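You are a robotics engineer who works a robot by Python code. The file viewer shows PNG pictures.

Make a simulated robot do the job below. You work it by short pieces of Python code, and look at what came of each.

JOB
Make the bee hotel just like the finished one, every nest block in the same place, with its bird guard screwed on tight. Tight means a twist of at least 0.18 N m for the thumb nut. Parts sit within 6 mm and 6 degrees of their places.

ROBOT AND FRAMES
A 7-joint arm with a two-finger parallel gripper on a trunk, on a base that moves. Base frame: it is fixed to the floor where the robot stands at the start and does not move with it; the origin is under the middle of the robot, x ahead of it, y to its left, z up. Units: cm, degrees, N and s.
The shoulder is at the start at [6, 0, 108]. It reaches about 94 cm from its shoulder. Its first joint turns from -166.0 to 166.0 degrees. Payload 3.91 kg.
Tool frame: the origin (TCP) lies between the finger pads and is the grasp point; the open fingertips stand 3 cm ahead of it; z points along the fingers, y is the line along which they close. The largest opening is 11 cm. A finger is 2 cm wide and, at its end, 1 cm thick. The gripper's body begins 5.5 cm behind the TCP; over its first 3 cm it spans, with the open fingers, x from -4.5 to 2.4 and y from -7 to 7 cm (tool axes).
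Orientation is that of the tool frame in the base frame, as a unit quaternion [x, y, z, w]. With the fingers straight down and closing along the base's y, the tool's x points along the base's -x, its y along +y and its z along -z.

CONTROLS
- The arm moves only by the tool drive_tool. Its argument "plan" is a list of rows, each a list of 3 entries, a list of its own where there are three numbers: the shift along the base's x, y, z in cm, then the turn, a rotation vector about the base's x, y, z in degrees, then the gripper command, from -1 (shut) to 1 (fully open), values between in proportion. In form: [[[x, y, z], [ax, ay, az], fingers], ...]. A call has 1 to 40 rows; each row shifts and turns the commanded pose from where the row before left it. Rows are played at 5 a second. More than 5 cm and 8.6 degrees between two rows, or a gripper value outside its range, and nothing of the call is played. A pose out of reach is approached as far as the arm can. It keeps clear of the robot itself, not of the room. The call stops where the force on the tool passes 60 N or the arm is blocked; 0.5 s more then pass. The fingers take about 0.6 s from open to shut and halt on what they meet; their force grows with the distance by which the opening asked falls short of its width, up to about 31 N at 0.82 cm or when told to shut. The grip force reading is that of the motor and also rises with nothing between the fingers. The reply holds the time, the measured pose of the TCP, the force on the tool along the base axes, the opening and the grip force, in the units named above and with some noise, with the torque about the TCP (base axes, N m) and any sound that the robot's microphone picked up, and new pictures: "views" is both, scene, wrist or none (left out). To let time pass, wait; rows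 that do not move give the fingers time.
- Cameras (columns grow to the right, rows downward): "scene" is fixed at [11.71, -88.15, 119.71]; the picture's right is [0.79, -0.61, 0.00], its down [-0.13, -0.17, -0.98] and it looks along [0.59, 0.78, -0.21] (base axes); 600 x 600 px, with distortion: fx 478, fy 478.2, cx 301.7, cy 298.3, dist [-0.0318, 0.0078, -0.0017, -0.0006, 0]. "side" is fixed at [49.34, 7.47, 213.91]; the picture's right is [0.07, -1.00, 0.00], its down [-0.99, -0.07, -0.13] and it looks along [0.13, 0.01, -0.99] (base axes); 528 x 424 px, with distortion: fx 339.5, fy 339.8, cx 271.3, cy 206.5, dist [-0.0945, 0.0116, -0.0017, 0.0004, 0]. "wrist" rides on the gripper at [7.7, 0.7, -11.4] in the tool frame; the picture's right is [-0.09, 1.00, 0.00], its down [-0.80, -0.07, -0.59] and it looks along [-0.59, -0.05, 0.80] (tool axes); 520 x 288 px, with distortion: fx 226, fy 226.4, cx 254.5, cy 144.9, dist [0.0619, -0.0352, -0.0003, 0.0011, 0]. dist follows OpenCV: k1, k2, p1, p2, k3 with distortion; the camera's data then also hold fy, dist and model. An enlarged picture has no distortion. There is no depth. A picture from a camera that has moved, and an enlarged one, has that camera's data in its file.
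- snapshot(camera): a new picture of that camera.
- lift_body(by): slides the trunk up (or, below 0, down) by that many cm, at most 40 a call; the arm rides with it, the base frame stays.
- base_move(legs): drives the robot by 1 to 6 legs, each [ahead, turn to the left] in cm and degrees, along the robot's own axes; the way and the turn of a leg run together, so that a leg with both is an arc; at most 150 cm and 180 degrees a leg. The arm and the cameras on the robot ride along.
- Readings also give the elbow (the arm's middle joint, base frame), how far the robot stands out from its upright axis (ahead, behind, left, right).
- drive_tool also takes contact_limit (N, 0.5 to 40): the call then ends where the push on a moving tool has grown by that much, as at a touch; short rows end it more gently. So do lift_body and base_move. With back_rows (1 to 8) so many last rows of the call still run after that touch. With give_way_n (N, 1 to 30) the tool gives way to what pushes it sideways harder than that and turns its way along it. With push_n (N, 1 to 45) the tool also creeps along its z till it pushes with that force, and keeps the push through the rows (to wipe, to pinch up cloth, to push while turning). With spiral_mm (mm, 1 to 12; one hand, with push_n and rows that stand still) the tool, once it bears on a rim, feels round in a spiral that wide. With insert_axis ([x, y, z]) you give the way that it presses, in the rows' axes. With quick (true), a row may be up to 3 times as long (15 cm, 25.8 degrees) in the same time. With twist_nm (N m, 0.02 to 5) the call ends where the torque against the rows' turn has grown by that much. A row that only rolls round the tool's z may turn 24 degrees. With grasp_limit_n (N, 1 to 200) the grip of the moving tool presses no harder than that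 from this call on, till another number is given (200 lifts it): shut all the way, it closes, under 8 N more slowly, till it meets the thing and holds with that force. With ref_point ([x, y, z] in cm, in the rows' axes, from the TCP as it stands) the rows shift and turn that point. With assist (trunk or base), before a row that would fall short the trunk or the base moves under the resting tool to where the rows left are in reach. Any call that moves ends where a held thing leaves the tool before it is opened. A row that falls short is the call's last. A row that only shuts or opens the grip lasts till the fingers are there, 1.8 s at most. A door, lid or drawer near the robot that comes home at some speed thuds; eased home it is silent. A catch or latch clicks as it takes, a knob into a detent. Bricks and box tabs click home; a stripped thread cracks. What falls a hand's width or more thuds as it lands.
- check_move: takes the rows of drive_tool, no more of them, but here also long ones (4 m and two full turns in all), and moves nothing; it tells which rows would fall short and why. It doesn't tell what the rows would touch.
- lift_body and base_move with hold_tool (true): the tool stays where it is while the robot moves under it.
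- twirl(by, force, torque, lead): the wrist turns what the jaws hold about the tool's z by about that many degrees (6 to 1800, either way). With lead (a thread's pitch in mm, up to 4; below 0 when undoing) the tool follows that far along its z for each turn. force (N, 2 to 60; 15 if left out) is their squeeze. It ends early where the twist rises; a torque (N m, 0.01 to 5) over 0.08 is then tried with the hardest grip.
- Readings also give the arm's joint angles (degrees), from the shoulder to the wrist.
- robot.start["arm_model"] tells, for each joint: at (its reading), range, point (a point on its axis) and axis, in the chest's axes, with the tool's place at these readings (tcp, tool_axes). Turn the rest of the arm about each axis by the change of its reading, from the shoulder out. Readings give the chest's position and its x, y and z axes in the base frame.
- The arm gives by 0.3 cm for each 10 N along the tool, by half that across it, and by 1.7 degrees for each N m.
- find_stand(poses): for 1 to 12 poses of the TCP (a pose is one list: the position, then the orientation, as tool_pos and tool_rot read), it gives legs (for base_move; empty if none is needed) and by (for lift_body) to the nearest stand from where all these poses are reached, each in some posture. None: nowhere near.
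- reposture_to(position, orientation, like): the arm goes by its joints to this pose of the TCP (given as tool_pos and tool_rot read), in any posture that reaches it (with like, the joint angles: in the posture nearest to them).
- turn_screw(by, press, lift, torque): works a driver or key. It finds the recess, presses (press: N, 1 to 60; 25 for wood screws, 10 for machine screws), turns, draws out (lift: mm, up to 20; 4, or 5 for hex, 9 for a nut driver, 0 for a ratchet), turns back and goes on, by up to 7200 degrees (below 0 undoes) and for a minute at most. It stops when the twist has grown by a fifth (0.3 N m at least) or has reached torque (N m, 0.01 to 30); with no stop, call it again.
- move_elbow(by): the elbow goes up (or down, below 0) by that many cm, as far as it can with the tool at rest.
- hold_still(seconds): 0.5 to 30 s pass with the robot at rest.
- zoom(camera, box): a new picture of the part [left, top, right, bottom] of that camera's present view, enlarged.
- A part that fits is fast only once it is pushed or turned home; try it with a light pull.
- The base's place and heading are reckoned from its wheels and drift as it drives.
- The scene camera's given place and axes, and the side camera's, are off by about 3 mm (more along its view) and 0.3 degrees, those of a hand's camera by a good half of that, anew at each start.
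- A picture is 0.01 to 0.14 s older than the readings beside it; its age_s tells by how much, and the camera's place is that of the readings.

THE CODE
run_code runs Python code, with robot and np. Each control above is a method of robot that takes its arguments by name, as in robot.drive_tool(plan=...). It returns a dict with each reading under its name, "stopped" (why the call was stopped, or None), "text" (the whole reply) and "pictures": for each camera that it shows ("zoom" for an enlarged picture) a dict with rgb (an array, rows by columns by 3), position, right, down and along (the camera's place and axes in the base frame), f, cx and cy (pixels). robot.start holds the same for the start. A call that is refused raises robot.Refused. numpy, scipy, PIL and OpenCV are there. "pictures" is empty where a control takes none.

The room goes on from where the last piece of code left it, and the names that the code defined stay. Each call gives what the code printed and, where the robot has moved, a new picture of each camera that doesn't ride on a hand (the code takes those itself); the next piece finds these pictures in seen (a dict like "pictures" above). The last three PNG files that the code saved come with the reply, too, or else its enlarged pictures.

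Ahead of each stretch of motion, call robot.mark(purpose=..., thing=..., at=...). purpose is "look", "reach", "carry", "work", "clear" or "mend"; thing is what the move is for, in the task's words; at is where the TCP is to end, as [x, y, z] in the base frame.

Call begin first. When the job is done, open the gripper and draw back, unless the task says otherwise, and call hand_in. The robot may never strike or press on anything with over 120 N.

Request:
begin()

```text
The code runs in /workdir/runs/start0.
time_s: 0.0
tool_pos: [41.05, -3.96, 118.71]
tool_rot: [0.0, 1.0, 0.0, 0.0]
wrist_force: [-0.9, -0.8, -0.1]
torque: [-0.01, -0.02, 0.01]
grip_width: 11.01
gripper_force: 0.1
joint angles: [16.5, -4.7, 9.4, 112.2, 0.8, 72.5, -7.4]
elbow: [6.62, 0.07, 145.98]
trunk travel left (down, up): [-52.5, 8.5]
robot x, y, heading: [-0.16, 0.21, 0.1]
stands out: [45.5, 25.0, 25.8, 25.8]
chest position: [-0.06, 0.02, 108.08]
chest axes: [[1.0, 0.0, 0.0], [0.0, 1.0, -0.0001], [0.0, 0.0001, 1.0]]
at 0 s; pictures: scene, side
```

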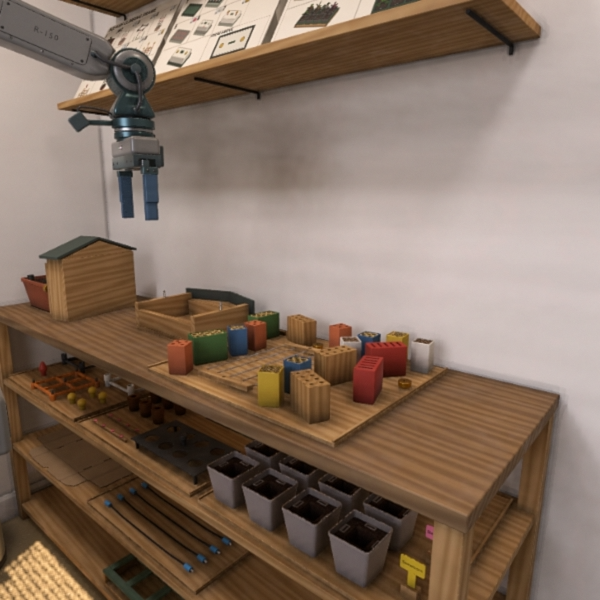

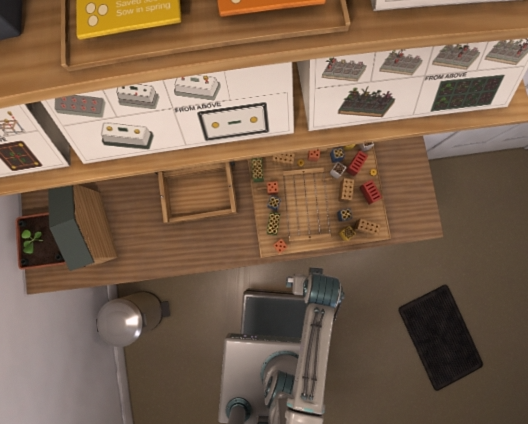

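```python
import numpy as np, cv2
from PIL import Image
print(robot.start.keys())
for k,v in robot.start.items():
    if k not in('pictures',): print(k, v)
for k,p in robot.start['pictures'].items():
    print(k,{a:(b if a!='rgb' else b.shape) for a,b in p.items()})
def sv(p,n): Image.fromarray(p['rgb']).save(n)
z1=robot.zoom(camera='scene',box=[130,270,450,460]); print(z1['text']); sv(z1['pictures']['zoom'],'z1.png')
z2=robot.zoom(camera='side',box=[240,130,400,270]); sv(z2['pictures']['zoom'],'z2.png')
z3=robot.zoom(camera='scene',box=[0,210,160,350]); sv(z3['pictures']['zoom'],'z3.png')
print({a:(b if a!='rgb' else b.shape) for a,b in z1['pictures']['zoom'].items()})
```

```text
dict_keys(['stopped', 'text', 'time_s', 'tool_pos', 'tool_rot', 'wrist_force', 'torque', 'grip_width', 'gripper_force', 'joint angles', 'elbow', 'trunk travel left (down, up)', 'robot x, y, heading', 'stands out', 'chest position', 'chest axes', 'pictures', 'arm_model'])
stopped None
text time_s: 0.0
tool_pos: [41.05, -3.96, 118.71]
tool_rot: [0.0, 1.0, 0.0, 0.0]
wrist_force: [-0.9, -0.8, -0.1]
torque: [-0.01, -0.02, 0.01]
grip_width: 11.01
gripper_force: 0.1
joint angles: [16.5, -4.7, 9.4, 112.2, 0.8, 72.5, -7.4]
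elbow: [6.62, 0.07, 145.98]
trunk travel left (down, up): [-52.5, 8.5]
robot x, y, heading: [-0.16, 0.21, 0.1]
stands out: [45.5, 25.0, 25.8, 25.8]
chest position: [-0.06, 0.02, 108.08]
chest axes: [[1.0, 0.0, 0.0], [0.0, 1.0, -0.0001], [0.0, 0.0001, 1.0]]
time_s 0.0
tool_pos [41.05, -3.96, 118.71]
tool_rot [0.0, 1.0, 0.0, 0.0]
wrist_force [-0.9, -0.8, -0.1]
torque [-0.01, -0.02, 0.01]
grip_width 11.01
gripper_force 0.1
joint angles [16.5, -4.7, 9.4, 112.2, 0.8, 72.5, -7.4]
elbow [6.62, 0.07, 145.98]
trunk travel left (down, up) [-52.5, 8.5]
robot x, y, heading [-0.16, 0.21, 0.1]
stands out [45.5, 25.0, 25.8, 25.8]
chest position [-0.06, 0.02, 108.08]
chest axes [[1.0, 0.0, 0.0], [0.0, 1.0, -0.0001], [0.0, 0.0001, 1.0]]
arm_model {'at': [16.54, -4.72, 9.41, 112.15, 0.8, 72.49, -7.37], 'range': [[-164.0, 164.0], [-84.0, 118.0], [-147.0, 147.0], [2.0, 147.0], [-164.0, 164.0], [-115.0, 115.0], [-172.0, 172.0]], 'point': [[6.0, -0.01, -15.99], [6.0, -0.01, 0.01], [5.1, 0.26, 11.37], [6.74, 0.41, 38.18], [18.47, -1.06, 38.42], [40.98, -3.98, 31.27], [40.98, -3.98, 24.27]], 'axis': [[0.0, 0.0001, -1.0], [0.2847, 0.9586, 0.0001], [-0.0788, 0.0233, 0.9966], [0.1247, 0.9921, -0.0134], [0.9458, -0.1229, -0.3007], [0.1288, 0.9917, -0.0001], [0.0003, -0.0001, -1.0]], 'slides': [False, False, False, False, False, False, False], 'tcp': [40.98, -3.98, 10.77], 'tool_axes': [[-1.0, 0.0006, -0.0003], [0.0006, 1.0, -0.0001], [0.0003, -0.0001, -1.0]]}
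scene {'position': array([ 11.71, -88.15, 119.71]), 'right': array([ 0.7937, -0.6084,  0.    ]), 'down': array([-0.1272, -0.166 , -0.9779]), 'along': array([ 0.5949,  0.7761, -0.2092]), 'f': 478.0, 'cx': 301.7, 'cy': 298.3, 'fy': 478.2, 'dist': array([-0.0318,  0.0078, -0.0017, -0.0006,  0.    ]), 'model': 'radial', 'age_s': 0.049, 'rgb': (600, 600, 3)}
wrist {'position': array([ 33.19,  -3.31, 130.17]), 'right': array([8.890e-02, 9.961e-01, 4.000e-04]), 'down': array([ 0.801 , -0.0717,  0.5943]), 'along': array([ 0.5919, -0.0526, -0.8043]), 'f': 226.0, 'cx': 254.5, 'cy': 144.9, 'fy': 226.4, 'dist': array([ 0.0619, -0.0352, -0.0003,  0.0011,  0.    ]), 'model': 'radial', 'age_s': 0.046, 'rgb': (288, 520, 3)}
side {'position': array([ 49.34,   7.47, 213.91]), 'right': array([ 0.0732, -0.9973,  0.    ]), 'down': array([-0.989 , -0.0726, -0.1289]), 'along': array([ 0.1285,  0.0094, -0.9917]), 'f': 339.5, 'cx': 271.3, 'cy': 206.5, 'fy': 339.8, 'dist': array([-0.0945,  0.0116, -0.0017,  0.0004,  0.    ]), 'model': 'radial', 'age_s': 0.042, 'rgb': (424, 528, 3)}
1.86 times; it has an f, cx and cy of its own
{'position': array([ 11.71, -88.15, 119.71]), 'right': array([ 0.7937, -0.6084,  0.    ]), 'down': array([-0.1272, -0.166 , -0.9779]), 'along': array([ 0.5949,  0.7761, -0.2092]), 'f': 889.1, 'cx': 321.8, 'cy': 174.5, 'age_s': 0.049, 'rgb': (600, 600, 3)}
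at 0 s; pictures: z1.png, z2.png, z3.png
```

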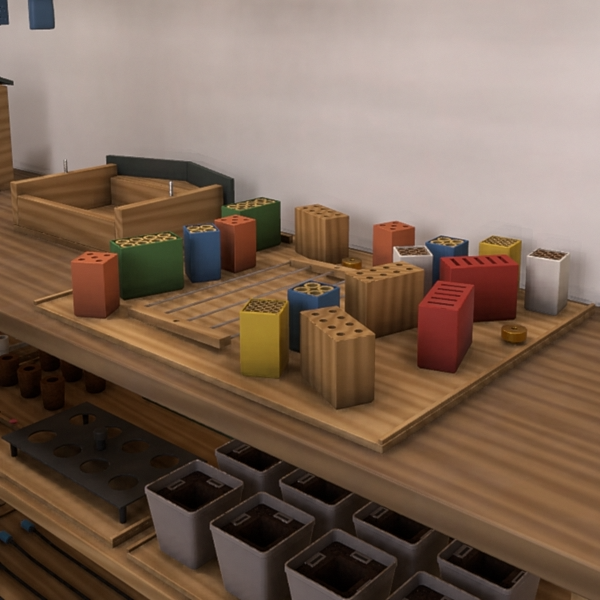

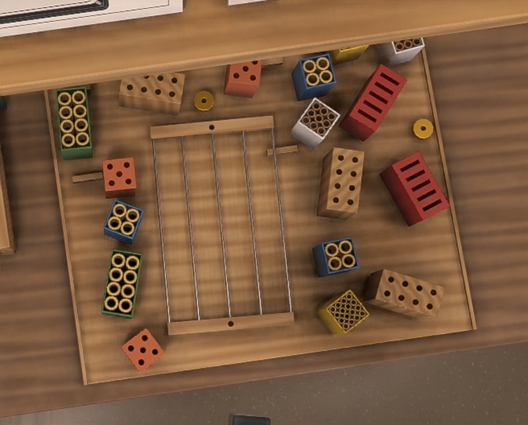

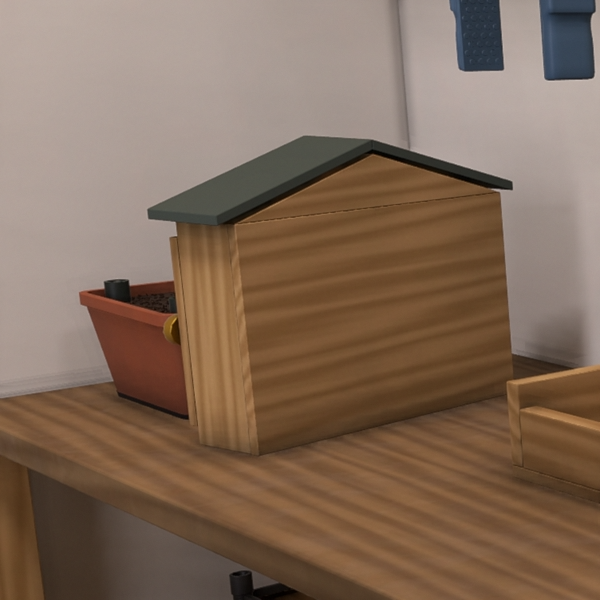

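```python
z1=robot.zoom(camera='side',box=[0,160,150,290]); sv(z1['pictures']['zoom'],'z1.png')
z2=robot.zoom(camera='side',box=[145,140,255,240]); sv(z2['pictures']['zoom'],'z2.png')
s=robot.snapshot(camera='wrist'); sv(s['pictures']['wrist'],'z3.png')
```

```text
at 0 s; pictures: z1.png, z2.png, z3.png
```

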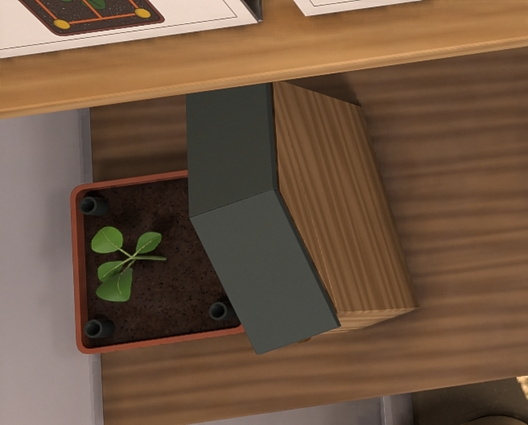

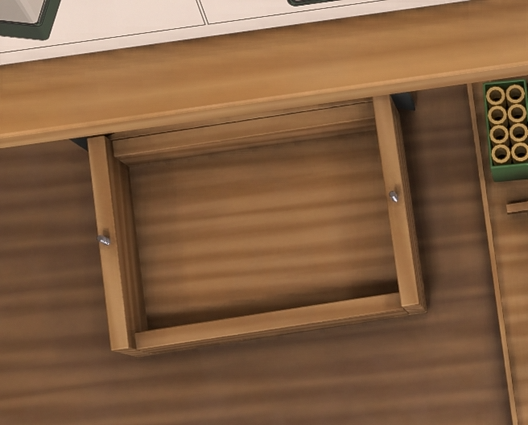

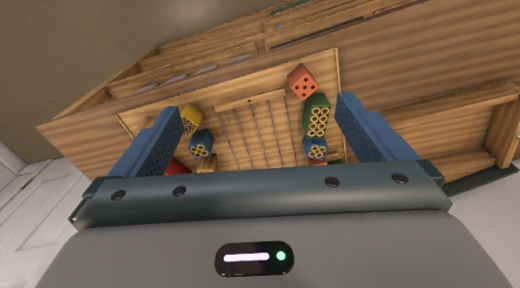

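```python
z1=robot.zoom(camera='scene',box=[125,255,265,375]); sv(z1['pictures']['zoom'],'z1.png')
z2=robot.zoom(camera='scene',box=[230,290,340,400]); sv(z2['pictures']['zoom'],'z2.png')
z3=robot.zoom(camera='scene',box=[320,305,440,425]); sv(z3['pictures']['zoom'],'z3.png')
```

```text
at 0 s; pictures: z1.png, z2.png, z3.png
```

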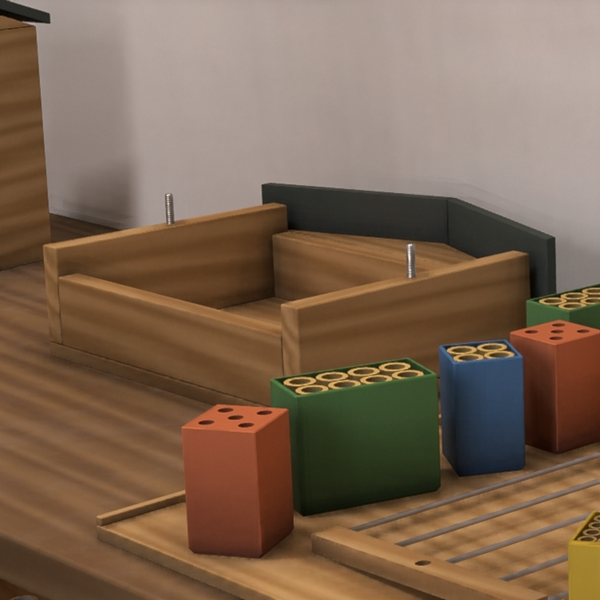

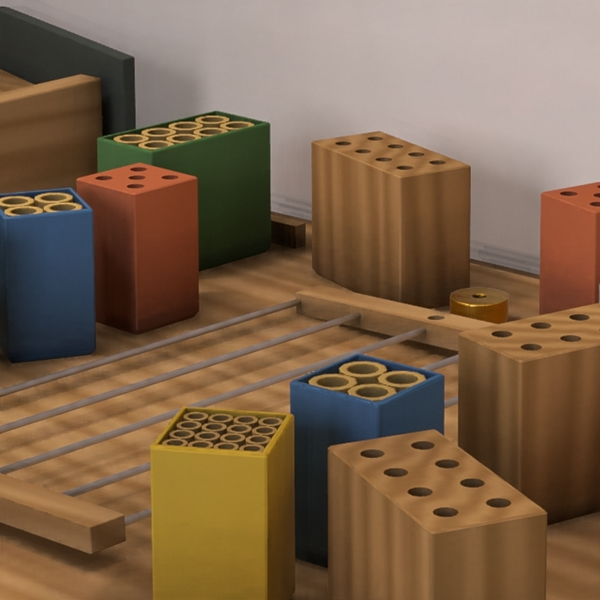

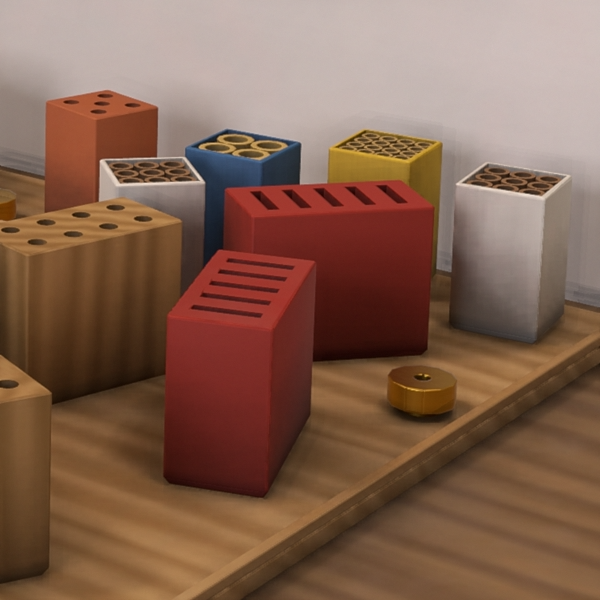

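```python
from scipy.spatial.transform import Rotation as Rot
np.set_printoptions(precision=2,suppress=True,linewidth=150)
def Kof(p):
    return np.array([[p['f'],0,p['cx']],[0,p.get('fy',p['f']),p['cy']],[0,0,1.]]), np.array(p.get('dist',np.zeros(5)),float)
def ray(p,uv):
    K,d=Kof(p)
    n=cv2.undistortPointsIter(np.array([[uv]],float),K,d,None,None,(3,50,1e-9))[0,0]
    v=n[0]*np.array(p['right'])+n[1]*np.array(p['down'])+np.array(p['along'])
    return np.array(p['position'],float),v/np.linalg.norm(v)
def proj(p,X):
    K,d=Kof(p); X=np.atleast_2d(np.array(X,float))-np.array(p['position'])
    C=X@np.array([p['right'],p['down'],p['along']]).T
    uv,_=cv2.projectPoints(C.reshape(-1,1,3),np.zeros(3),np.zeros(3),K,d)
    return uv.reshape(-1,2)
def onz(p,uv,z):
    o,v=ray(p,uv); return o+v*(z-o[2])/v[2]
def tri(*obs):
    A=np.zeros((3,3));b=np.zeros(3);rs=[]
    for p,uv in obs:
        o,v=ray(p,uv);M=np.eye(3)-np.outer(v,v);A+=M;b+=M@o;rs.append((o,M))
    X=np.linalg.solve(A,b)
    return X,[round(float(np.linalg.norm(M@(X-o))),2) for o,M in rs]
def Z(cam,box,name=None):
    p=robot.zoom(camera=cam,box=box)['pictures']['zoom']
    if name: sv(p,name)
    return p
sF=Z('scene',[125,255,265,375]); tF=Z('side',[145,140,255,240])
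sH=Z('scene',[0,210,160,350]); tH=Z('side',[0,160,150,290])
sT=Z('scene',[130,270,450,460]); tT=Z('side',[240,130,400,270])
print('stud L top',tri((sF,(169,194)),(tF,(101,241))))
print('stud R top',tri((sF,(411,245)),(tF,(394,196))))
print('frame front-left top',tri((sF,(44,245)),(tF,(111,350))))
print('frame front-right top',tri((sF,(298,311)),(tF,(420,305))))
print('hotel ridge back',tri((sH,(372,140)),(tH,(275,190))))
print('hotel ridge front',tri((sH,(304,136)),(tH,(191,218))))
print('hotel eave near back',tri((sH,(217,216)),(tH,(338,323))))
print('hotel eave near front',tri((sH,(148,209)),(tH,(257,354))))
print('hotel base near back',tri((sH,(259,455)),(tH,(415,309))))
print('tray near right corner',tri((sT,(382,444)),(tT,(475,328))))
print('tray near left corner',tri((sT,(35,301)),(tT,(85,383))))
print('orange near top',tri((sT,(95,257)),(tT,(143,350))))
print('nut',tri((sT,(514,329)),(tT,(423,128))))
S0=robot.start['pictures']['scene'];T0=robot.start['pictures']['side']
print('bench corner',tri((S0,(467,519)),(T0,(442,237))))
```

```text
stud L top (array([65.34, 49.47, 91.85]), [0.5, 0.5])
stud R top (array([71.18, 24.45, 91.82]), [0.5, 0.5])
frame front-left top (array([56.  , 48.26, 89.61]), [0.58, 0.58])
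frame front-right top (array([62.05, 21.6 , 89.51]), [0.49, 0.49])
hotel ridge back (array([ 53.75,  72.6 , 106.98]), [0.57, 0.57])
hotel ridge front (array([ 50.2 ,  80.86, 106.95]), [0.61, 0.61])
hotel eave near back (array([ 40.15,  66.83, 101.94]), [0.75, 0.75])
hotel eave near front (array([ 36.4,  74.9, 102. ]), [0.63, 0.63])
hotel base near back (array([41.32, 67.95, 81.79]), [0.5, 0.5])
tray near right corner (array([ 56.88, -38.15,  82.7 ]), [0.47, 0.47])
tray near left corner (array([46.01, 11.36, 83.08]), [0.62, 0.62])
orange near top (array([50.74,  4.42, 89.34]), [0.52, 0.52])
nut (array([ 82.45, -30.16,  83.99]), [0.44, 0.44])
bench corner (array([ 59.09, -60.07,  81.06]), [0.19, 0.19])
at 0 s; pictures: 014_zoom.png, 015_zoom.png, 016_zoom.png
```

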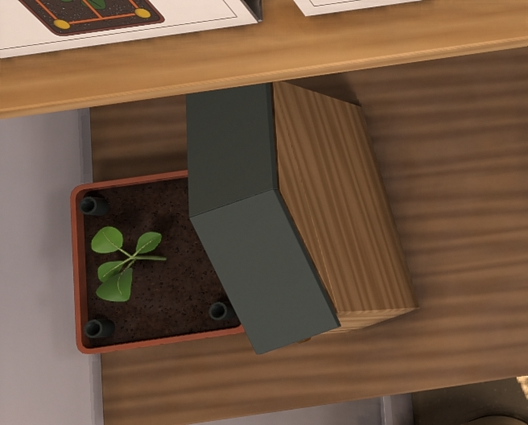

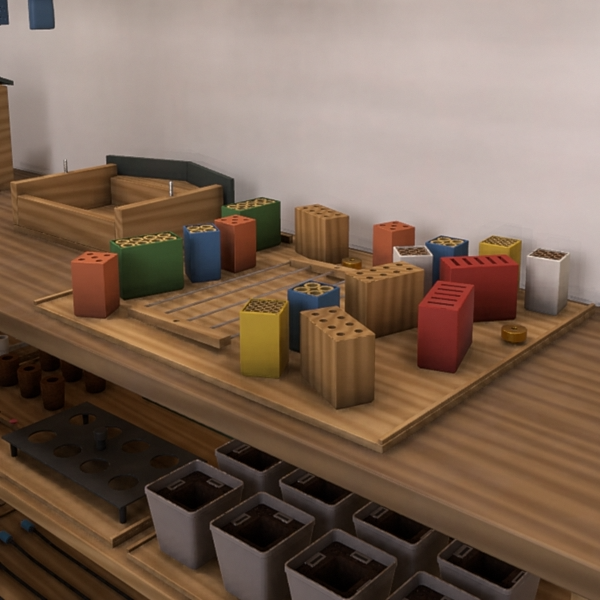

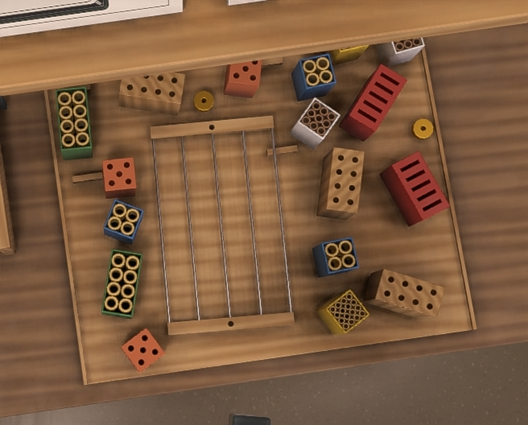

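```python
a=Z('scene',[0,0,300,300],'z1.png'); b=Z('side',[0,100,264,424],'z2.png'); c=Z('side',[200,220,420,424],'z3.png')
```

```text
at 0 s; pictures: z1.png, z2.png, z3.png
```

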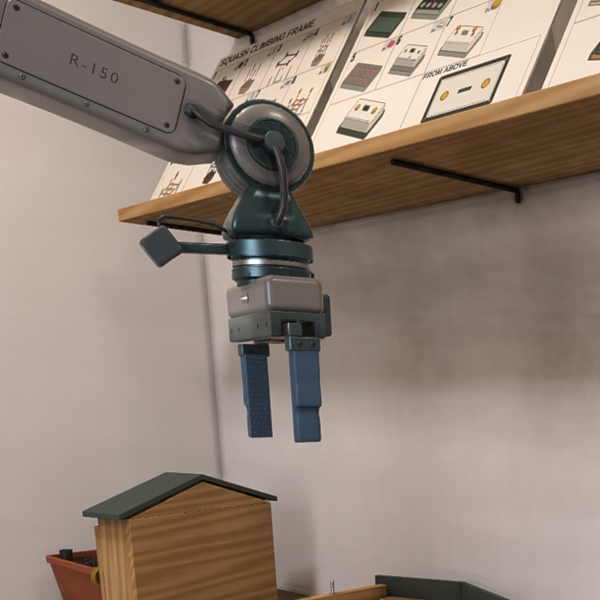

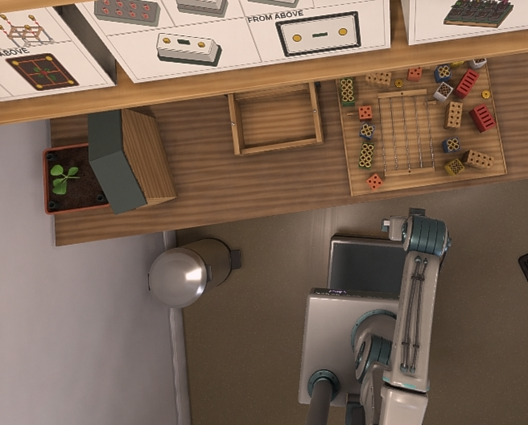

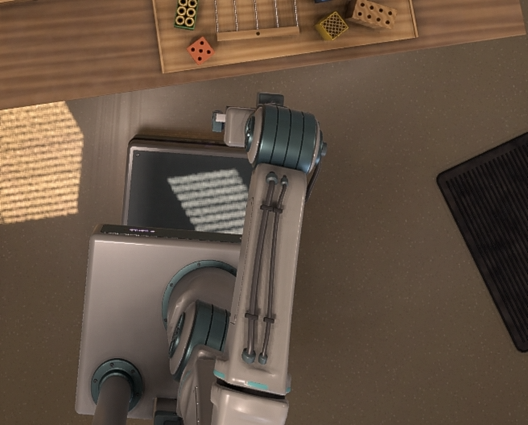

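```python
# shelf front edge: line in scene (a) and side (b)
def plane(p,u1,u2):
    o,v1=ray(p,u1);o,v2=ray(p,u2);n=np.cross(v1,v2);return o,n/np.linalg.norm(n)
def rayplane(p,uv,pl):
    o,v=ray(p,uv);return o+v*((pl[0]-o)@pl[1])/(v@pl[1])
pl=plane(a,(119,222),(599,104))
for uv in [(0,124),(230,94),(500,59)]: print('shelf lower edge',rayplane(b,uv,pl))
for uv in [(56,246),(350,210),(520,187)]: print('bench edge',onz(b,uv,81.8))
for uv in [(172,240),(180,420),(178,330)]: print('wall floor',onz(b,uv,5))
print('bench left',onz(b,(51,120),81.8))
print('pot corner near',tri((sH,(83,293)),(tH,(79,352))))
for uv in [(79,352),(72,188),(242,335)]: print('pot',onz(tH,uv,90.5))
print('bench far right', onz(S0,(559,395),81.8), 'near right',onz(S0,(467,519),81.8))
print('bin',onz(b,(177,277),45))
```

```text
shelf lower edge [ 55.31  68.31 148.06]
shelf lower edge [ 63.22  31.05 147.7 ]
shelf lower edge [ 72.79 -14.2  147.24]
bench edge [ 23.61 104.21  81.8 ]
bench edge [41.78 11.38 81.8 ]
bench edge [ 53.19 -43.25  81.8 ]
wall floor [ 15.88 102.38   5.  ]
wall floor [-67.4   87.24   5.  ]
wall floor [-26.82  93.62   5.  ]
bench left [ 63.89 112.87  81.8 ]
pot corner near (array([ 34.05, 101.83,  91.6 ]), [0.55, 0.55])
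pot [ 34.46 102.5   90.5 ]
pot [ 53.52 106.71  90.5 ]
pot [37.81 83.72 90.5 ]
bench far right [104.33 -50.15  81.8 ] near right [ 57.97 -60.54  81.8 ]
bin [ 7.94 80.23 45.  ]
at 0 s; pictures: none, as the robot has not moved
```

```python
tA=Z('side',[248,140,336,211],'z1.png'); tB=Z('side',[305,135,393,206],'z2.png'); tC=Z('side',[255,188,343,259],'z3.png')
```

```text
at 0 s; pictures: z1.png, z2.png, z3.png
```

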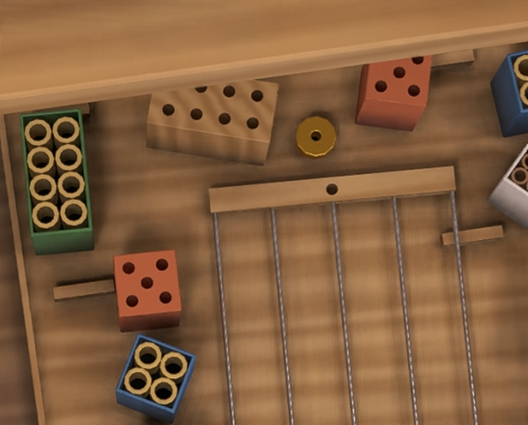

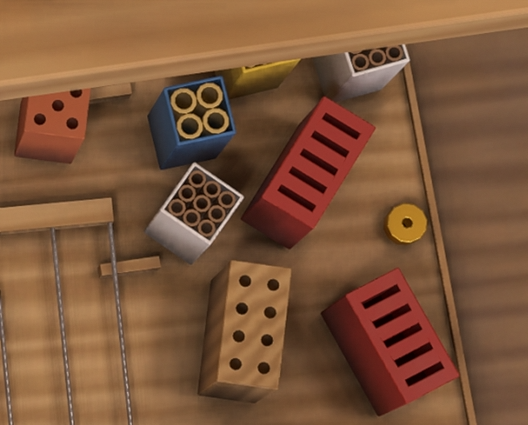

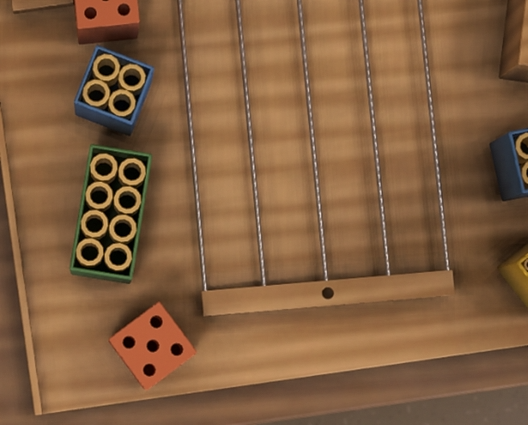

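```python
th=np.radians(12.0); ed=np.array([np.cos(th),np.sin(th),0]); es=np.array([-np.sin(th),np.cos(th),0])
def ds(X): X=np.array(X); return np.array([X@ed,X@es,X[2]])
for uv in [(55,291),(113,286),(443,238),(502,231),(473,55),(89,107)]:
    X=onz(tA,uv,83.3); print(uv,X,ds(X),proj(S0,X))
for p,uv in [(tA,(209,188)),(tA,(454,167)),(tA,(332,189)),(tC,(202,291)),(tC,(453,270)),(tC,(328,293)),(tC,(204,314))]:
    X=onz(p,uv,83.8); print(uv,X,ds(X),proj(S0,X))
q=Z('scene',[235,310,335,410],'z1.png');q2=Z('scene',[170,320,270,420],'z2.png');q3=Z('scene',[255,295,355,395],'z3.png')
```

```text
(55, 291) [72.92 14.75 83.3 ] [74.39 -0.73 83.3 ] [[247.63 339.7 ]]
(113, 286) [73.53 10.98 83.3 ] [74.21 -4.54 83.3 ] [[257.42 342.73]]
(443, 238) [ 78.31 -10.42  83.3 ] [ 74.44 -26.48  83.3 ] [[326.44 361.47]]
(502, 231) [ 79.07 -14.27  83.3 ] [ 74.37 -30.4   83.3 ] [[340.38 365.45]]
(473, 55) [ 90.86 -11.74  83.3 ] [ 86.43 -30.38  83.3 ] [[370.06 352.11]]
(89, 107) [85.44 13.47 83.3 ] [86.37 -4.58 83.3 ] [[289.57 332.61]]
(209, 188) [80.42  5.17 83.8 ] [ 79.74 -11.67  83.8 ] [[292.85 341.36]]
(454, 167) [ 83.01 -10.82  83.8 ] [ 78.95 -27.84  83.8 ] [[343.14 355.67]]
(332, 189) [80.95 -2.9  83.8 ] [ 78.58 -19.67  83.8 ] [[314.54 348.87]]
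(202, 291) [55.02  1.18 83.8 ] [ 54.06 -10.28  83.8 ] [[208.81 366.98]]
(453, 270) [ 57.54 -14.82  83.8 ] [ 53.2  -26.46  83.8 ] [[258.81 387.35]]
(328, 293) [55.48 -6.89 83.8 ] [ 52.84 -18.27  83.8 ] [[229.12 377.59]]
(204, 314) [53.56  0.96 83.8 ] [ 52.59 -10.2   83.8 ] [[203.09 368.72]]
at 0 s; pictures: z1.png, z2.png, z3.png
```

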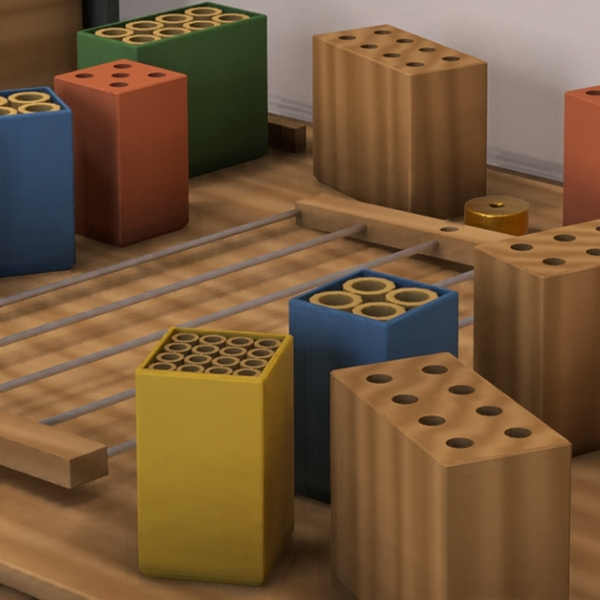

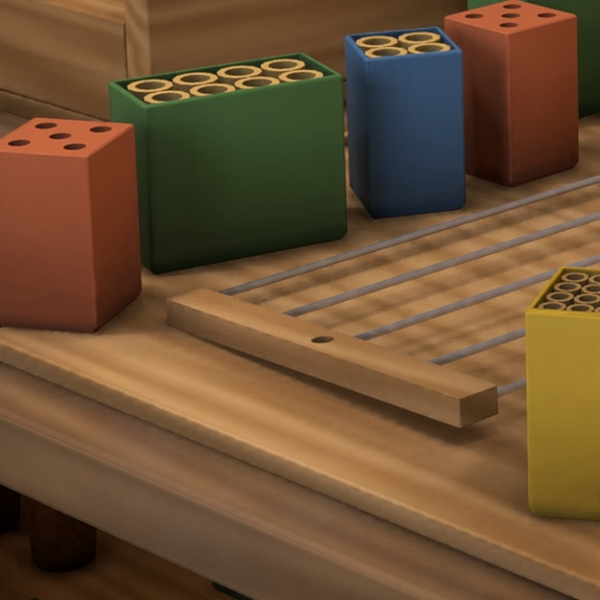

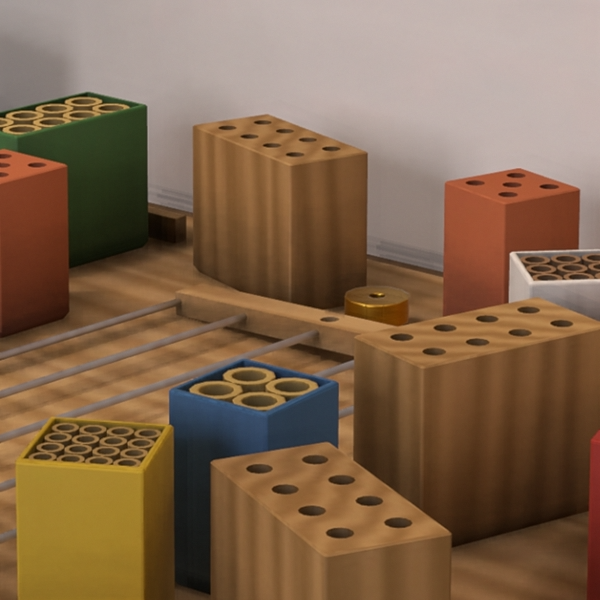

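```python
gS=Z('scene',[90,130,190,230],'z1.png'); gT=Z('side',[270,250,358,321],'z2.png'); gW=Z('wrist',[90,60,430,248],'z3.png')
P0=np.array(robot.start['tool_pos']);R0=Rot.from_quat(robot.start['tool_rot'])
for y in (5.5,6.5,-5.5,-6.5):
    for x in (-1,1):
        X=P0+R0.apply([x,y,3]); print(x,y,proj(gS,X),proj(gW,X))
```

```text
-1 5.5 [[287.17 528.85]] [[371.08  91.5 ]]
1 5.5 [[222.44 530.63]] [[376.14  52.04]]
-1 6.5 [[276.36 527.71]] [[392.59  89.86]]
1 6.5 [[212.05 529.46]] [[399.31  50.13]]
-1 -5.5 [[419.91 542.82]] [[143.2  108.93]]
1 -5.5 [[350.17 545.  ]] [[131.23  72.18]]
-1 -6.5 [[433.4  544.24]] [[123.25 110.45]]
1 -6.5 [[363.17 546.46]] [[109.84  73.94]]
at 0 s; pictures: z1.png, z2.png, z3.png
```

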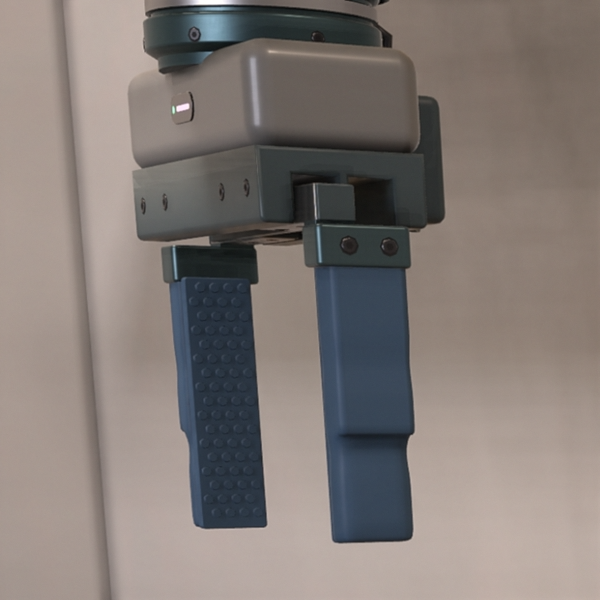

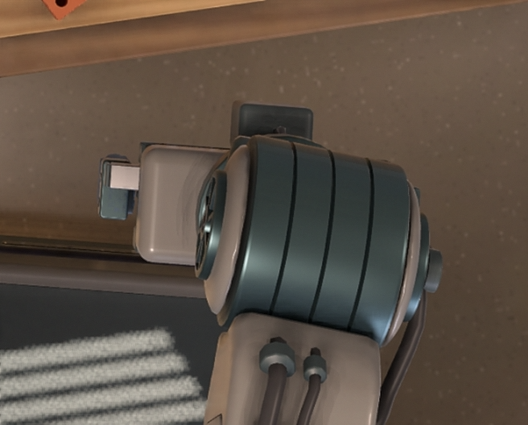

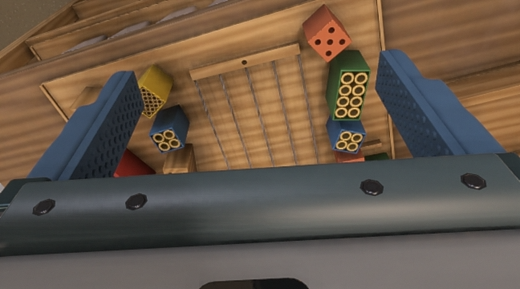

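```python
AM=robot.start['arm_model']
AP=np.array(AM['point']);AA=np.array(AM['axis']);AA/=np.linalg.norm(AA,axis=1)[:,None];Q0=np.array(AM['at']);RNG=np.array(AM['range'])
def fk(q):
    R=np.eye(3);t=np.zeros(3);pts=[];axs=[]
    for i in range(7):
        pts.append(R@AP[i]+t);axs.append(R@AA[i])
        Ri=Rot.from_rotvec(AA[i]*np.radians(q[i]-Q0[i])).as_matrix()
        t=R@(AP[i]-Ri@AP[i])+t;R=R@Ri
    return R@np.array(AM['tcp'])+t,R@np.array(AM['tool_axes']).T,np.array(pts),np.array(axs)
def ikstep(q,p,Rm,it=15):
    q=np.array(q,float)
    for k in range(it):
        t,R,pts,axs=fk(q)
        e=np.r_[(p-t)/30,Rot.from_matrix(Rm@R.T).as_rotvec()]
        if np.linalg.norm(e)<1e-4:break
        J=np.vstack([np.cross(axs,t-pts).T/30,axs.T])
        dq=J.T@np.linalg.solve(J@J.T+1e-3*np.eye(6),e)
        q=np.clip(q+np.degrees(dq),RNG[:,0],RNG[:,1])
    return q,np.linalg.norm(e)
def look_R(cam,target,xhint):
    # tool orientation so that target sits near picture row ~75
    v=np.array(target)-cam;v/=np.linalg.norm(v)
    x=np.array(xhint,float);x-=v*(x@v);x/=np.linalg.norm(x)
    a=np.radians(20)
    z=v*np.cos(a)+x*np.sin(a);xx=x*np.cos(a)-v*np.sin(a)
    return np.array([xx,np.cross(z,xx),z]).T
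cam=np.array([10.5,81.3,103.]);Rl=look_R(cam,[50.9,79.3,91.5],[0,1,0.15])
Pl=cam-Rl@np.array([7.7,0.7,-11.4]);Wl=Pl-Rl[:,2]*20.5
print(Rl,Pl,Wl,np.linalg.norm(Wl-[6,0,108]))
def smooth(u): return u*u*(3-2*u)
W0=P0-R0.as_matrix()[:,2]*20.5
def lookpath(n=27):
    out=[];rv=(Rot.from_matrix(Rl)*R0.inv()).as_rotvec()
    mid=np.array([22,28,128.])
    for i in range(1,n+1):
        u=i/n;u=0.55*u+0.45*smooth(u)
        W=(1-u)**2*W0+2*u*(1-u)*mid+u*u*Wl
        R=Rot.from_rotvec(rv*u)*R0
        out.append((W+R.as_matrix()[:,2]*20.5,R))
    return out
def torows(path,p0,r0,grips):
    rows=[];p=np.array(p0);r=r0
    for k,(pp,rr) in enumerate(path):
        g=grips[k] if hasattr(grips,'__len__') else grips
        rows.append([[float(a) for a in pp-p],[float(a) for a in np.degrees((rr*r.inv()).as_rotvec())],float(g)]);p=pp;r=rr
    return rows
path=lookpath();rows=torows(path,P0,R0,1)
q=Q0.copy();ch=np.array([0,0,108.])
for (p,r),row in zip(path,rows):
    q,e=ikstep(q,p-ch,r.as_matrix());t,R,pts,_=fk(q)
    print(ds(p+3*R[:,2]),round(np.linalg.norm(row[0]),1),round(np.linalg.norm(row[1]),1),q.round(0),round(e,3),pts[3]+ch)
print(robot.check_move(plan=rows)['text'])
```

```text
[[-0.25  0.26  0.93]
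 [ 0.95 -0.14  0.29]
 [ 0.21  0.95 -0.21]] [22.85 77.47 98.27] [  3.76  71.45 102.66] 71.68635777755001
[ 39.32 -10.28 115.22] 2.1 2.4 [ 16.  -6.  10. 114.   3.  71.  -5.] 0.0 [  5.96   0.71 146.18]
[ 39.33  -7.83 114.66] 2.4 2.8 [ 15.  -7.  12. 117.   5.  69.  -1.] 0.0 [  5.02   1.04 146.16]
[ 39.37  -5.08 114.06] 2.7 3.2 [ 13.  -9.  13. 119.   8.  66.   2.] 0.0 [  4.03   1.35 146.11]
[ 39.44  -2.07 113.41] 3.0 3.5 [ 12. -10.  15. 122.  11.  63.   6.] 0.0 [  3.05   1.62 146.04]
[ 39.55   1.17 112.74] 3.2 3.8 [ 10. -12.  18. 124.  14.  60.  11.] 0.0 [  2.14   1.85 145.95]
[ 39.7    4.6  112.05] 3.4 4.0 [  9. -13.  21. 127.  18.  55.  16.] 0.0 [  1.37   2.02 145.85]
[ 39.88   8.2  111.34] 3.6 4.2 [  7. -13.  24. 129.  21.  50.  21.] 0.0 [  0.82   2.15 145.77]
[ 40.11  11.93 110.64] 3.7 4.4 [  5. -13.  28. 130.  23.  44.  28.] 0.0 [  0.58   2.26 145.74]
[ 40.36  15.75 109.93] 3.8 4.6 [  4. -13.  33. 132.  25.  38.  35.] 0.0 [  0.77   2.42 145.75]
[ 40.64  19.63 109.23] 3.9 4.7 [  4. -11.  40. 132.  25.  30.  44.] 0.0 [  1.46   2.71 145.82]
[ 40.93  23.54 108.54] 3.9 4.8 [  6.  -9.  50. 132.  20.  22.  57.] 0.0 [  2.69   3.27 145.9 ]
[ 41.23  27.44 107.85] 3.9 4.9 [ 20.  -7.  70. 131.   6.  15.  79.] 0.0 [  4.26   4.39 145.9 ]
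[ 41.52  31.31 107.17] 3.9 5.0 [ 47.  -9. 102. 130.  -7.  10. 100.] 0.0 [  4.13   7.36 145.43]
[ 41.79  35.13 106.49] 3.9 5.0 [ 53. -17. 110. 127.  -1.   6. 103.] 0.0 [  1.62  11.79 144.05]
[ 42.03  38.86 105.82] 3.8 5.0 [ 55. -24. 113. 124.   4.   3. 108.] 0.0 [ -0.98  15.84 142.04]
[ 42.23  42.49 105.13] 3.7 4.9 [ 54. -32. 114. 120.   9.   2. 113.] 0.0 [ -3.71  19.52 139.35]
[ 42.38  45.99 104.45] 3.6 4.8 [ 54. -40. 114. 115.  14.   2. 118.] 0.0 [ -6.45  22.78 136.  ]
[ 42.49  49.36 103.75] 3.5 4.7 [ 53. -49. 112. 110.  18.   4. 123.] 0.0 [ -9.04  25.58 132.03]
[ 42.53  52.57 103.04] 3.4 4.6 [ 52. -57. 110. 104.  23.   7. 129.] 0.0 [-11.25  27.91 127.52]
[ 42.52  55.62 102.33] 3.2 4.4 [ 52. -66. 107.  98.  27.  12. 135.] 0.0 [-12.85  29.79 122.65]
[ 42.46  58.48 101.61] 3.1 4.2 [ 52. -74. 103.  91.  29.  17. 141.] 0.0 [-13.61  31.26 117.76]
[ 42.35  61.16 100.89] 2.9 4.0 [ 53. -81.  98.  84.  31.  23. 148.] 0.0 [-13.46  32.42 113.27]
[ 42.19  63.66 100.16] 2.7 3.8 [ 56. -84.  96.  76.  26.  29. 160.] 0.047 [-12.3   33.31 111.57]
[42.   65.94 99.45] 2.5 3.5 [ 58. -84.  98.  68.  16.  34. 172.] 0.088 [-10.59  34.2  111.46]
[41.77 68.04 98.76] 2.3 3.2 [ 61. -84.  93.  60.  19.  40. 172.] 0.236 [ -8.99  34.9  111.76]
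[41.56 69.89 98.14] 2.0 2.8 [ 64. -84.  88.  53.  22.  46. 172.] 0.379 [ -7.32  35.54 112.09]
[41.35 71.46 97.58] 1.8 2.4 [ 66. -84.  83.  47.  25.  51. 172.] 0.503 [ -5.63  36.08 112.42]
would fall short: row 16, 17, 18, 19, 20, 21, 22, 23, 24, 25, 26, 27 (row 16: the arm would meet the robot's body; short by 3.4 cm and 5.0 degrees; another posture of the arm reaches the last pose; with assist the robot looks for a place from which the rows are in reach)
at 0 s; pictures: scene, side
```

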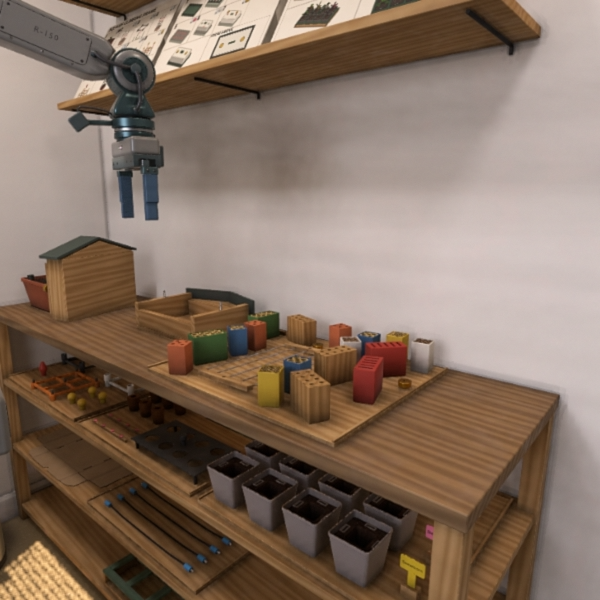

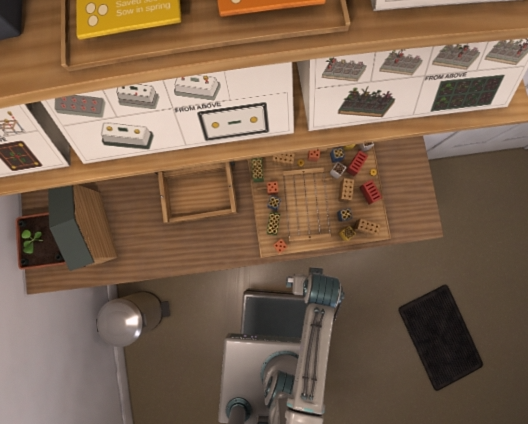

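```python
from scipy.optimize import least_squares
def ik_near(p,Rm,qref,w=None,q0=None):
    w=np.array([1,1,3,1,1,1,1.]) if w is None else np.array(w)
    def f(q):
        t,R,_,_=fk(q)
        return np.r_[(p-t)*10,np.degrees(Rot.from_matrix(Rm@R.T).as_rotvec())*5,(q-qref)*0.01*w]
    s=least_squares(f,np.clip(qref if q0 is None else q0,RNG[:,0]+.1,RNG[:,1]-.1),bounds=(RNG[:,0],RNG[:,1]))
    return s.x,np.linalg.norm(s.fun[:6])
for xh in ([0,1,0.15],[0,1,0.6],[0,1,-0.4],[0,1,-0.8]):
    Rl=look_R(cam,[50.9,79.3,91.5],xh);Pl=cam-Rl@np.array([7.7,0.7,-11.4]);Wl=Pl-Rl[:,2]*20.5
    print(xh,Pl,np.linalg.norm(Wl-[6,0,108]))
    for qr in ([-90,80,0,20,90,75,150],[-90,80,0,20,-90,75,150],[-90,80,0,20,90,75,-150],[-90,80,0,20,-90,75,-150],[-90,80,0,20,90,-75,0],[-90,80,0,20,-90,-75,0]):
        q,e=ik_near(Pl-ch,Rl,np.array(qr,float))
        if e<0.5: print('   ',q.round(0),round(e,2))
```

```text
[0, 1, 0.15] [22.85 77.47 98.27] 71.68635777755001
    [ -97.   78.  -17.   36.  -68.   66. -148.] 0.01
    [ -92.   77.    1.   36.  -85.   71. -147.] 0.0
    [-92.  77.   1.  37.  95. -71.  33.] 0.0
    [-109.   95.  -91.   36. -164.  -55.    8.] 0.02
[0, 1, 0.6] [22.58 78.14 97.19] 73.60484922942223
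[0, 1, -0.4] [23.32 77.3  99.91] 71.68443368029278
    [-99.  75. -30.  36. -43.  60. 172.] 0.03
    [-90.  73.   2.  37. 105. -69.  -2.] 0.0
    [-108.   87.  -81.   37. -164.  -56.  -27.] 0.01
[0, 1, -0.8] [ 23.58  77.59 100.8 ] 72.97156420796188
    [-93.  77. -15.  24. -49.  69. 150.] 0.01
    [-90.  77.   3.  24. -67.  73. 152.] 0.0
    [-89.  77.   3.  24. 113. -73. -28.] 0.0
    [-101.   86.  -77.   24. -164.  -66.  -43.] 0.01
at 0 s; pictures: none, as the robot has not moved
```

```python
Rl=look_R(cam,[50.9,79.3,91.5],[0,1,0.15]);Pl=cam-Rl@np.array([7.7,0.7,-11.4])
qL,e=ik_near(Pl-ch,Rl,np.array([-90,80,0,20,-90,75,-150.]))
def resample(dense,dp=4.3,da=7.5):
    # dense: list of (p,Rot) incl. start; even steps under the row limits
    s=[0]
    for (p,r),(p2,r2) in zip(dense[:-1],dense[1:]):
        s.append(s[-1]+max(np.linalg.norm(p2-p)/dp,np.degrees((r2*r.inv()).magnitude())/da,1e-9))
    s=np.array(s);L=s[-1]
    # ease in and out
    n=max(1,int(np.ceil(L+(1.0 if L>2.5 else 0))))
    if n>=4: w=np.r_[0.55,np.ones(n-2),0.45]
    else: w=np.ones(n)
    u=np.cumsum(w)/w.sum()*L
    out=[]
    for x in u:
        i=min(np.searchsorted(s,x-1e-9),len(s)-1);i=max(i,1)
        f=(x-s[i-1])/(s[i]-s[i-1]);(p,r),(p2,r2)=dense[i-1],dense[i]
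        out.append((p+(p2-p)*f,Rot.from_rotvec((r2*r.inv()).as_rotvec()*f)*r))
    return out
def jpath(qa,qb,ch,shape=None,N=200):
    D=[];Q=[]
    for u in np.linspace(0,1,N):
        uu=np.full(7,u) if shape is None else shape(u)
        q=qa+(qb-qa)*uu;t,R,pts,_=fk(q);D.append((t+ch,Rot.from_matrix(R)));Q.append(q)
    return D,Q
shape=lambda u: np.array([1-(1-u)**1.35,u**1.25,u,u**1.25,u,u,u])
D,Q=jpath(Q0,qL,ch,shape)
off=P0-D[0][0];D=[(p+off*(1-i/199),r) for i,(p,r) in enumerate(D)]
path=resample(D,4.6,8.0);rows=torows(path,P0,R0,1)
for (p,r),row in zip(path,rows):
    R=r.as_matrix();print(ds(p+3*R[:,2]),ds(p+R@[7.7,.7,-11.4]),ds(p-20.5*R[:,2]),round(np.linalg.norm(row[0]),1),round(np.linalg.norm(row[1]),1))
print(len(rows),robot.check_move(plan=rows)['text'])
```

```text
[ 39.78 -11.82 115.7 ] [ 32.33  -9.82 130.1 ] [ 39.91 -11.39 139.19] 0.8 4.3
[ 40.81 -10.76 115.67] [ 33.28  -9.32 130.11] [ 41.09  -9.57 139.14] 1.6 7.9
[ 41.95  -9.66 115.64] [ 34.45  -8.77 130.13] [ 42.31  -7.69 139.05] 1.7 7.9
[ 43.19  -8.47 115.6 ] [ 35.77  -8.13 130.16] [ 43.51  -5.72 138.93] 1.8 7.9
[ 44.48  -7.19 115.55] [ 37.24  -7.36 130.2 ] [ 44.67  -3.65 138.78] 1.9 7.9
[ 45.82  -5.79 115.49] [ 38.81  -6.43 130.24] [ 45.77  -1.48 138.59] 2.0 7.9
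[ 47.17  -4.26 115.41] [ 40.48  -5.31 130.28] [ 46.8    0.81 138.36] 2.1 7.9
[ 48.54  -2.59 115.31] [ 42.2   -3.98 130.31] [ 47.74   3.21 138.07] 2.2 7.9
[ 49.89  -0.77 115.19] [ 43.96  -2.43 130.33] [ 48.58   5.72 137.74] 2.3 7.9
[ 51.22   1.19 115.05] [ 45.72  -0.64 130.33] [ 49.3    8.33 137.36] 2.4 7.9
[ 52.5    3.31 114.88] [ 47.45   1.4  130.3 ] [ 49.89  11.04 136.91] 2.5 7.9
[ 53.72   5.59 114.67] [ 49.12   3.7  130.24] [ 50.34  13.85 136.41] 2.6 7.9
[ 54.85   8.02 114.44] [ 50.69   6.26 130.14] [ 50.64  16.75 135.84] 2.7 7.9
[ 55.88  10.6  114.16] [ 52.12   9.06 130.  ] [ 50.76  19.72 135.21] 2.8 7.9
[ 56.8   13.32 113.86] [ 53.39  12.11 129.8 ] [ 50.72  22.75 134.5 ] 2.9 7.9
[ 57.58  16.18 113.51] [ 54.47  15.39 129.53] [ 50.48  25.84 133.72] 3.0 7.9
[ 58.21  19.17 113.12] [ 55.31  18.88 129.2 ] [ 50.06  28.95 132.87] 3.1 7.9
[ 58.68  22.27 112.68] [ 55.9   22.55 128.79] [ 49.44  32.09 131.93] 3.2 7.9
[ 58.97  25.48 112.2 ] [ 56.2   26.38 128.29] [ 48.61  35.22 130.91] 3.2 7.9
[ 59.07  28.76 111.68] [ 56.21  30.35 127.69] [ 47.59  38.34 129.81] 3.3 7.9
[ 58.97  32.12 111.1 ] [ 55.89  34.4  126.99] [ 46.36  41.41 128.62] 3.4 7.9
[ 58.66  35.52 110.47] [ 55.24  38.51 126.17] [ 44.93  44.43 127.34] 3.5 7.9
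[ 58.14  38.94 109.79] [ 54.25  42.64 125.23] [ 43.31  47.37 125.96] 3.5 7.9
[ 57.4   42.37 109.06] [ 52.93  46.74 124.16] [ 41.51  50.21 124.49] 3.6 7.9
[ 56.45  45.77 108.27] [ 51.27  50.76 122.94] [ 39.53  52.93 122.91] 3.6 7.9
[ 55.3   49.13 107.42] [ 49.31  54.67 121.58] [ 37.4   55.51 121.24] 3.6 7.9
[ 53.95  52.41 106.51] [ 47.05  58.42 120.06] [ 35.14  57.93 119.47] 3.6 7.9
[ 52.42  55.59 105.54] [ 44.54  61.97 118.37] [ 32.76  60.17 117.58] 3.6 7.9
[ 50.73  58.64 104.51] [ 41.82  65.27 116.51] [ 30.31  62.21 115.6 ] 3.6 7.9
[ 48.91  61.53 103.42] [ 38.95  68.29 114.47] [ 27.83  64.04 113.5 ] 3.6 7.9
[ 47.01  64.23 102.25] [ 35.99  70.99 112.25] [ 25.36  65.63 111.29] 3.5 7.9
[ 45.09  66.7  101.02] [ 33.04  73.35 109.83] [ 22.97  66.98 108.96] 3.3 7.9
[43.26 68.88 99.7 ] [ 30.25  75.31 107.21] [ 20.78  68.07 106.5 ] 3.1 7.9
[41.74 70.7  98.3 ] [ 27.87  76.84 104.37] [ 19.    68.87 103.9 ] 2.8 7.9
[41.38 71.3  97.62] [ 27.17  77.34 103.  ] [ 18.53  69.11 102.66] 1.0 3.6
35 every row is in reach
at 0 s; pictures: scene, side
```

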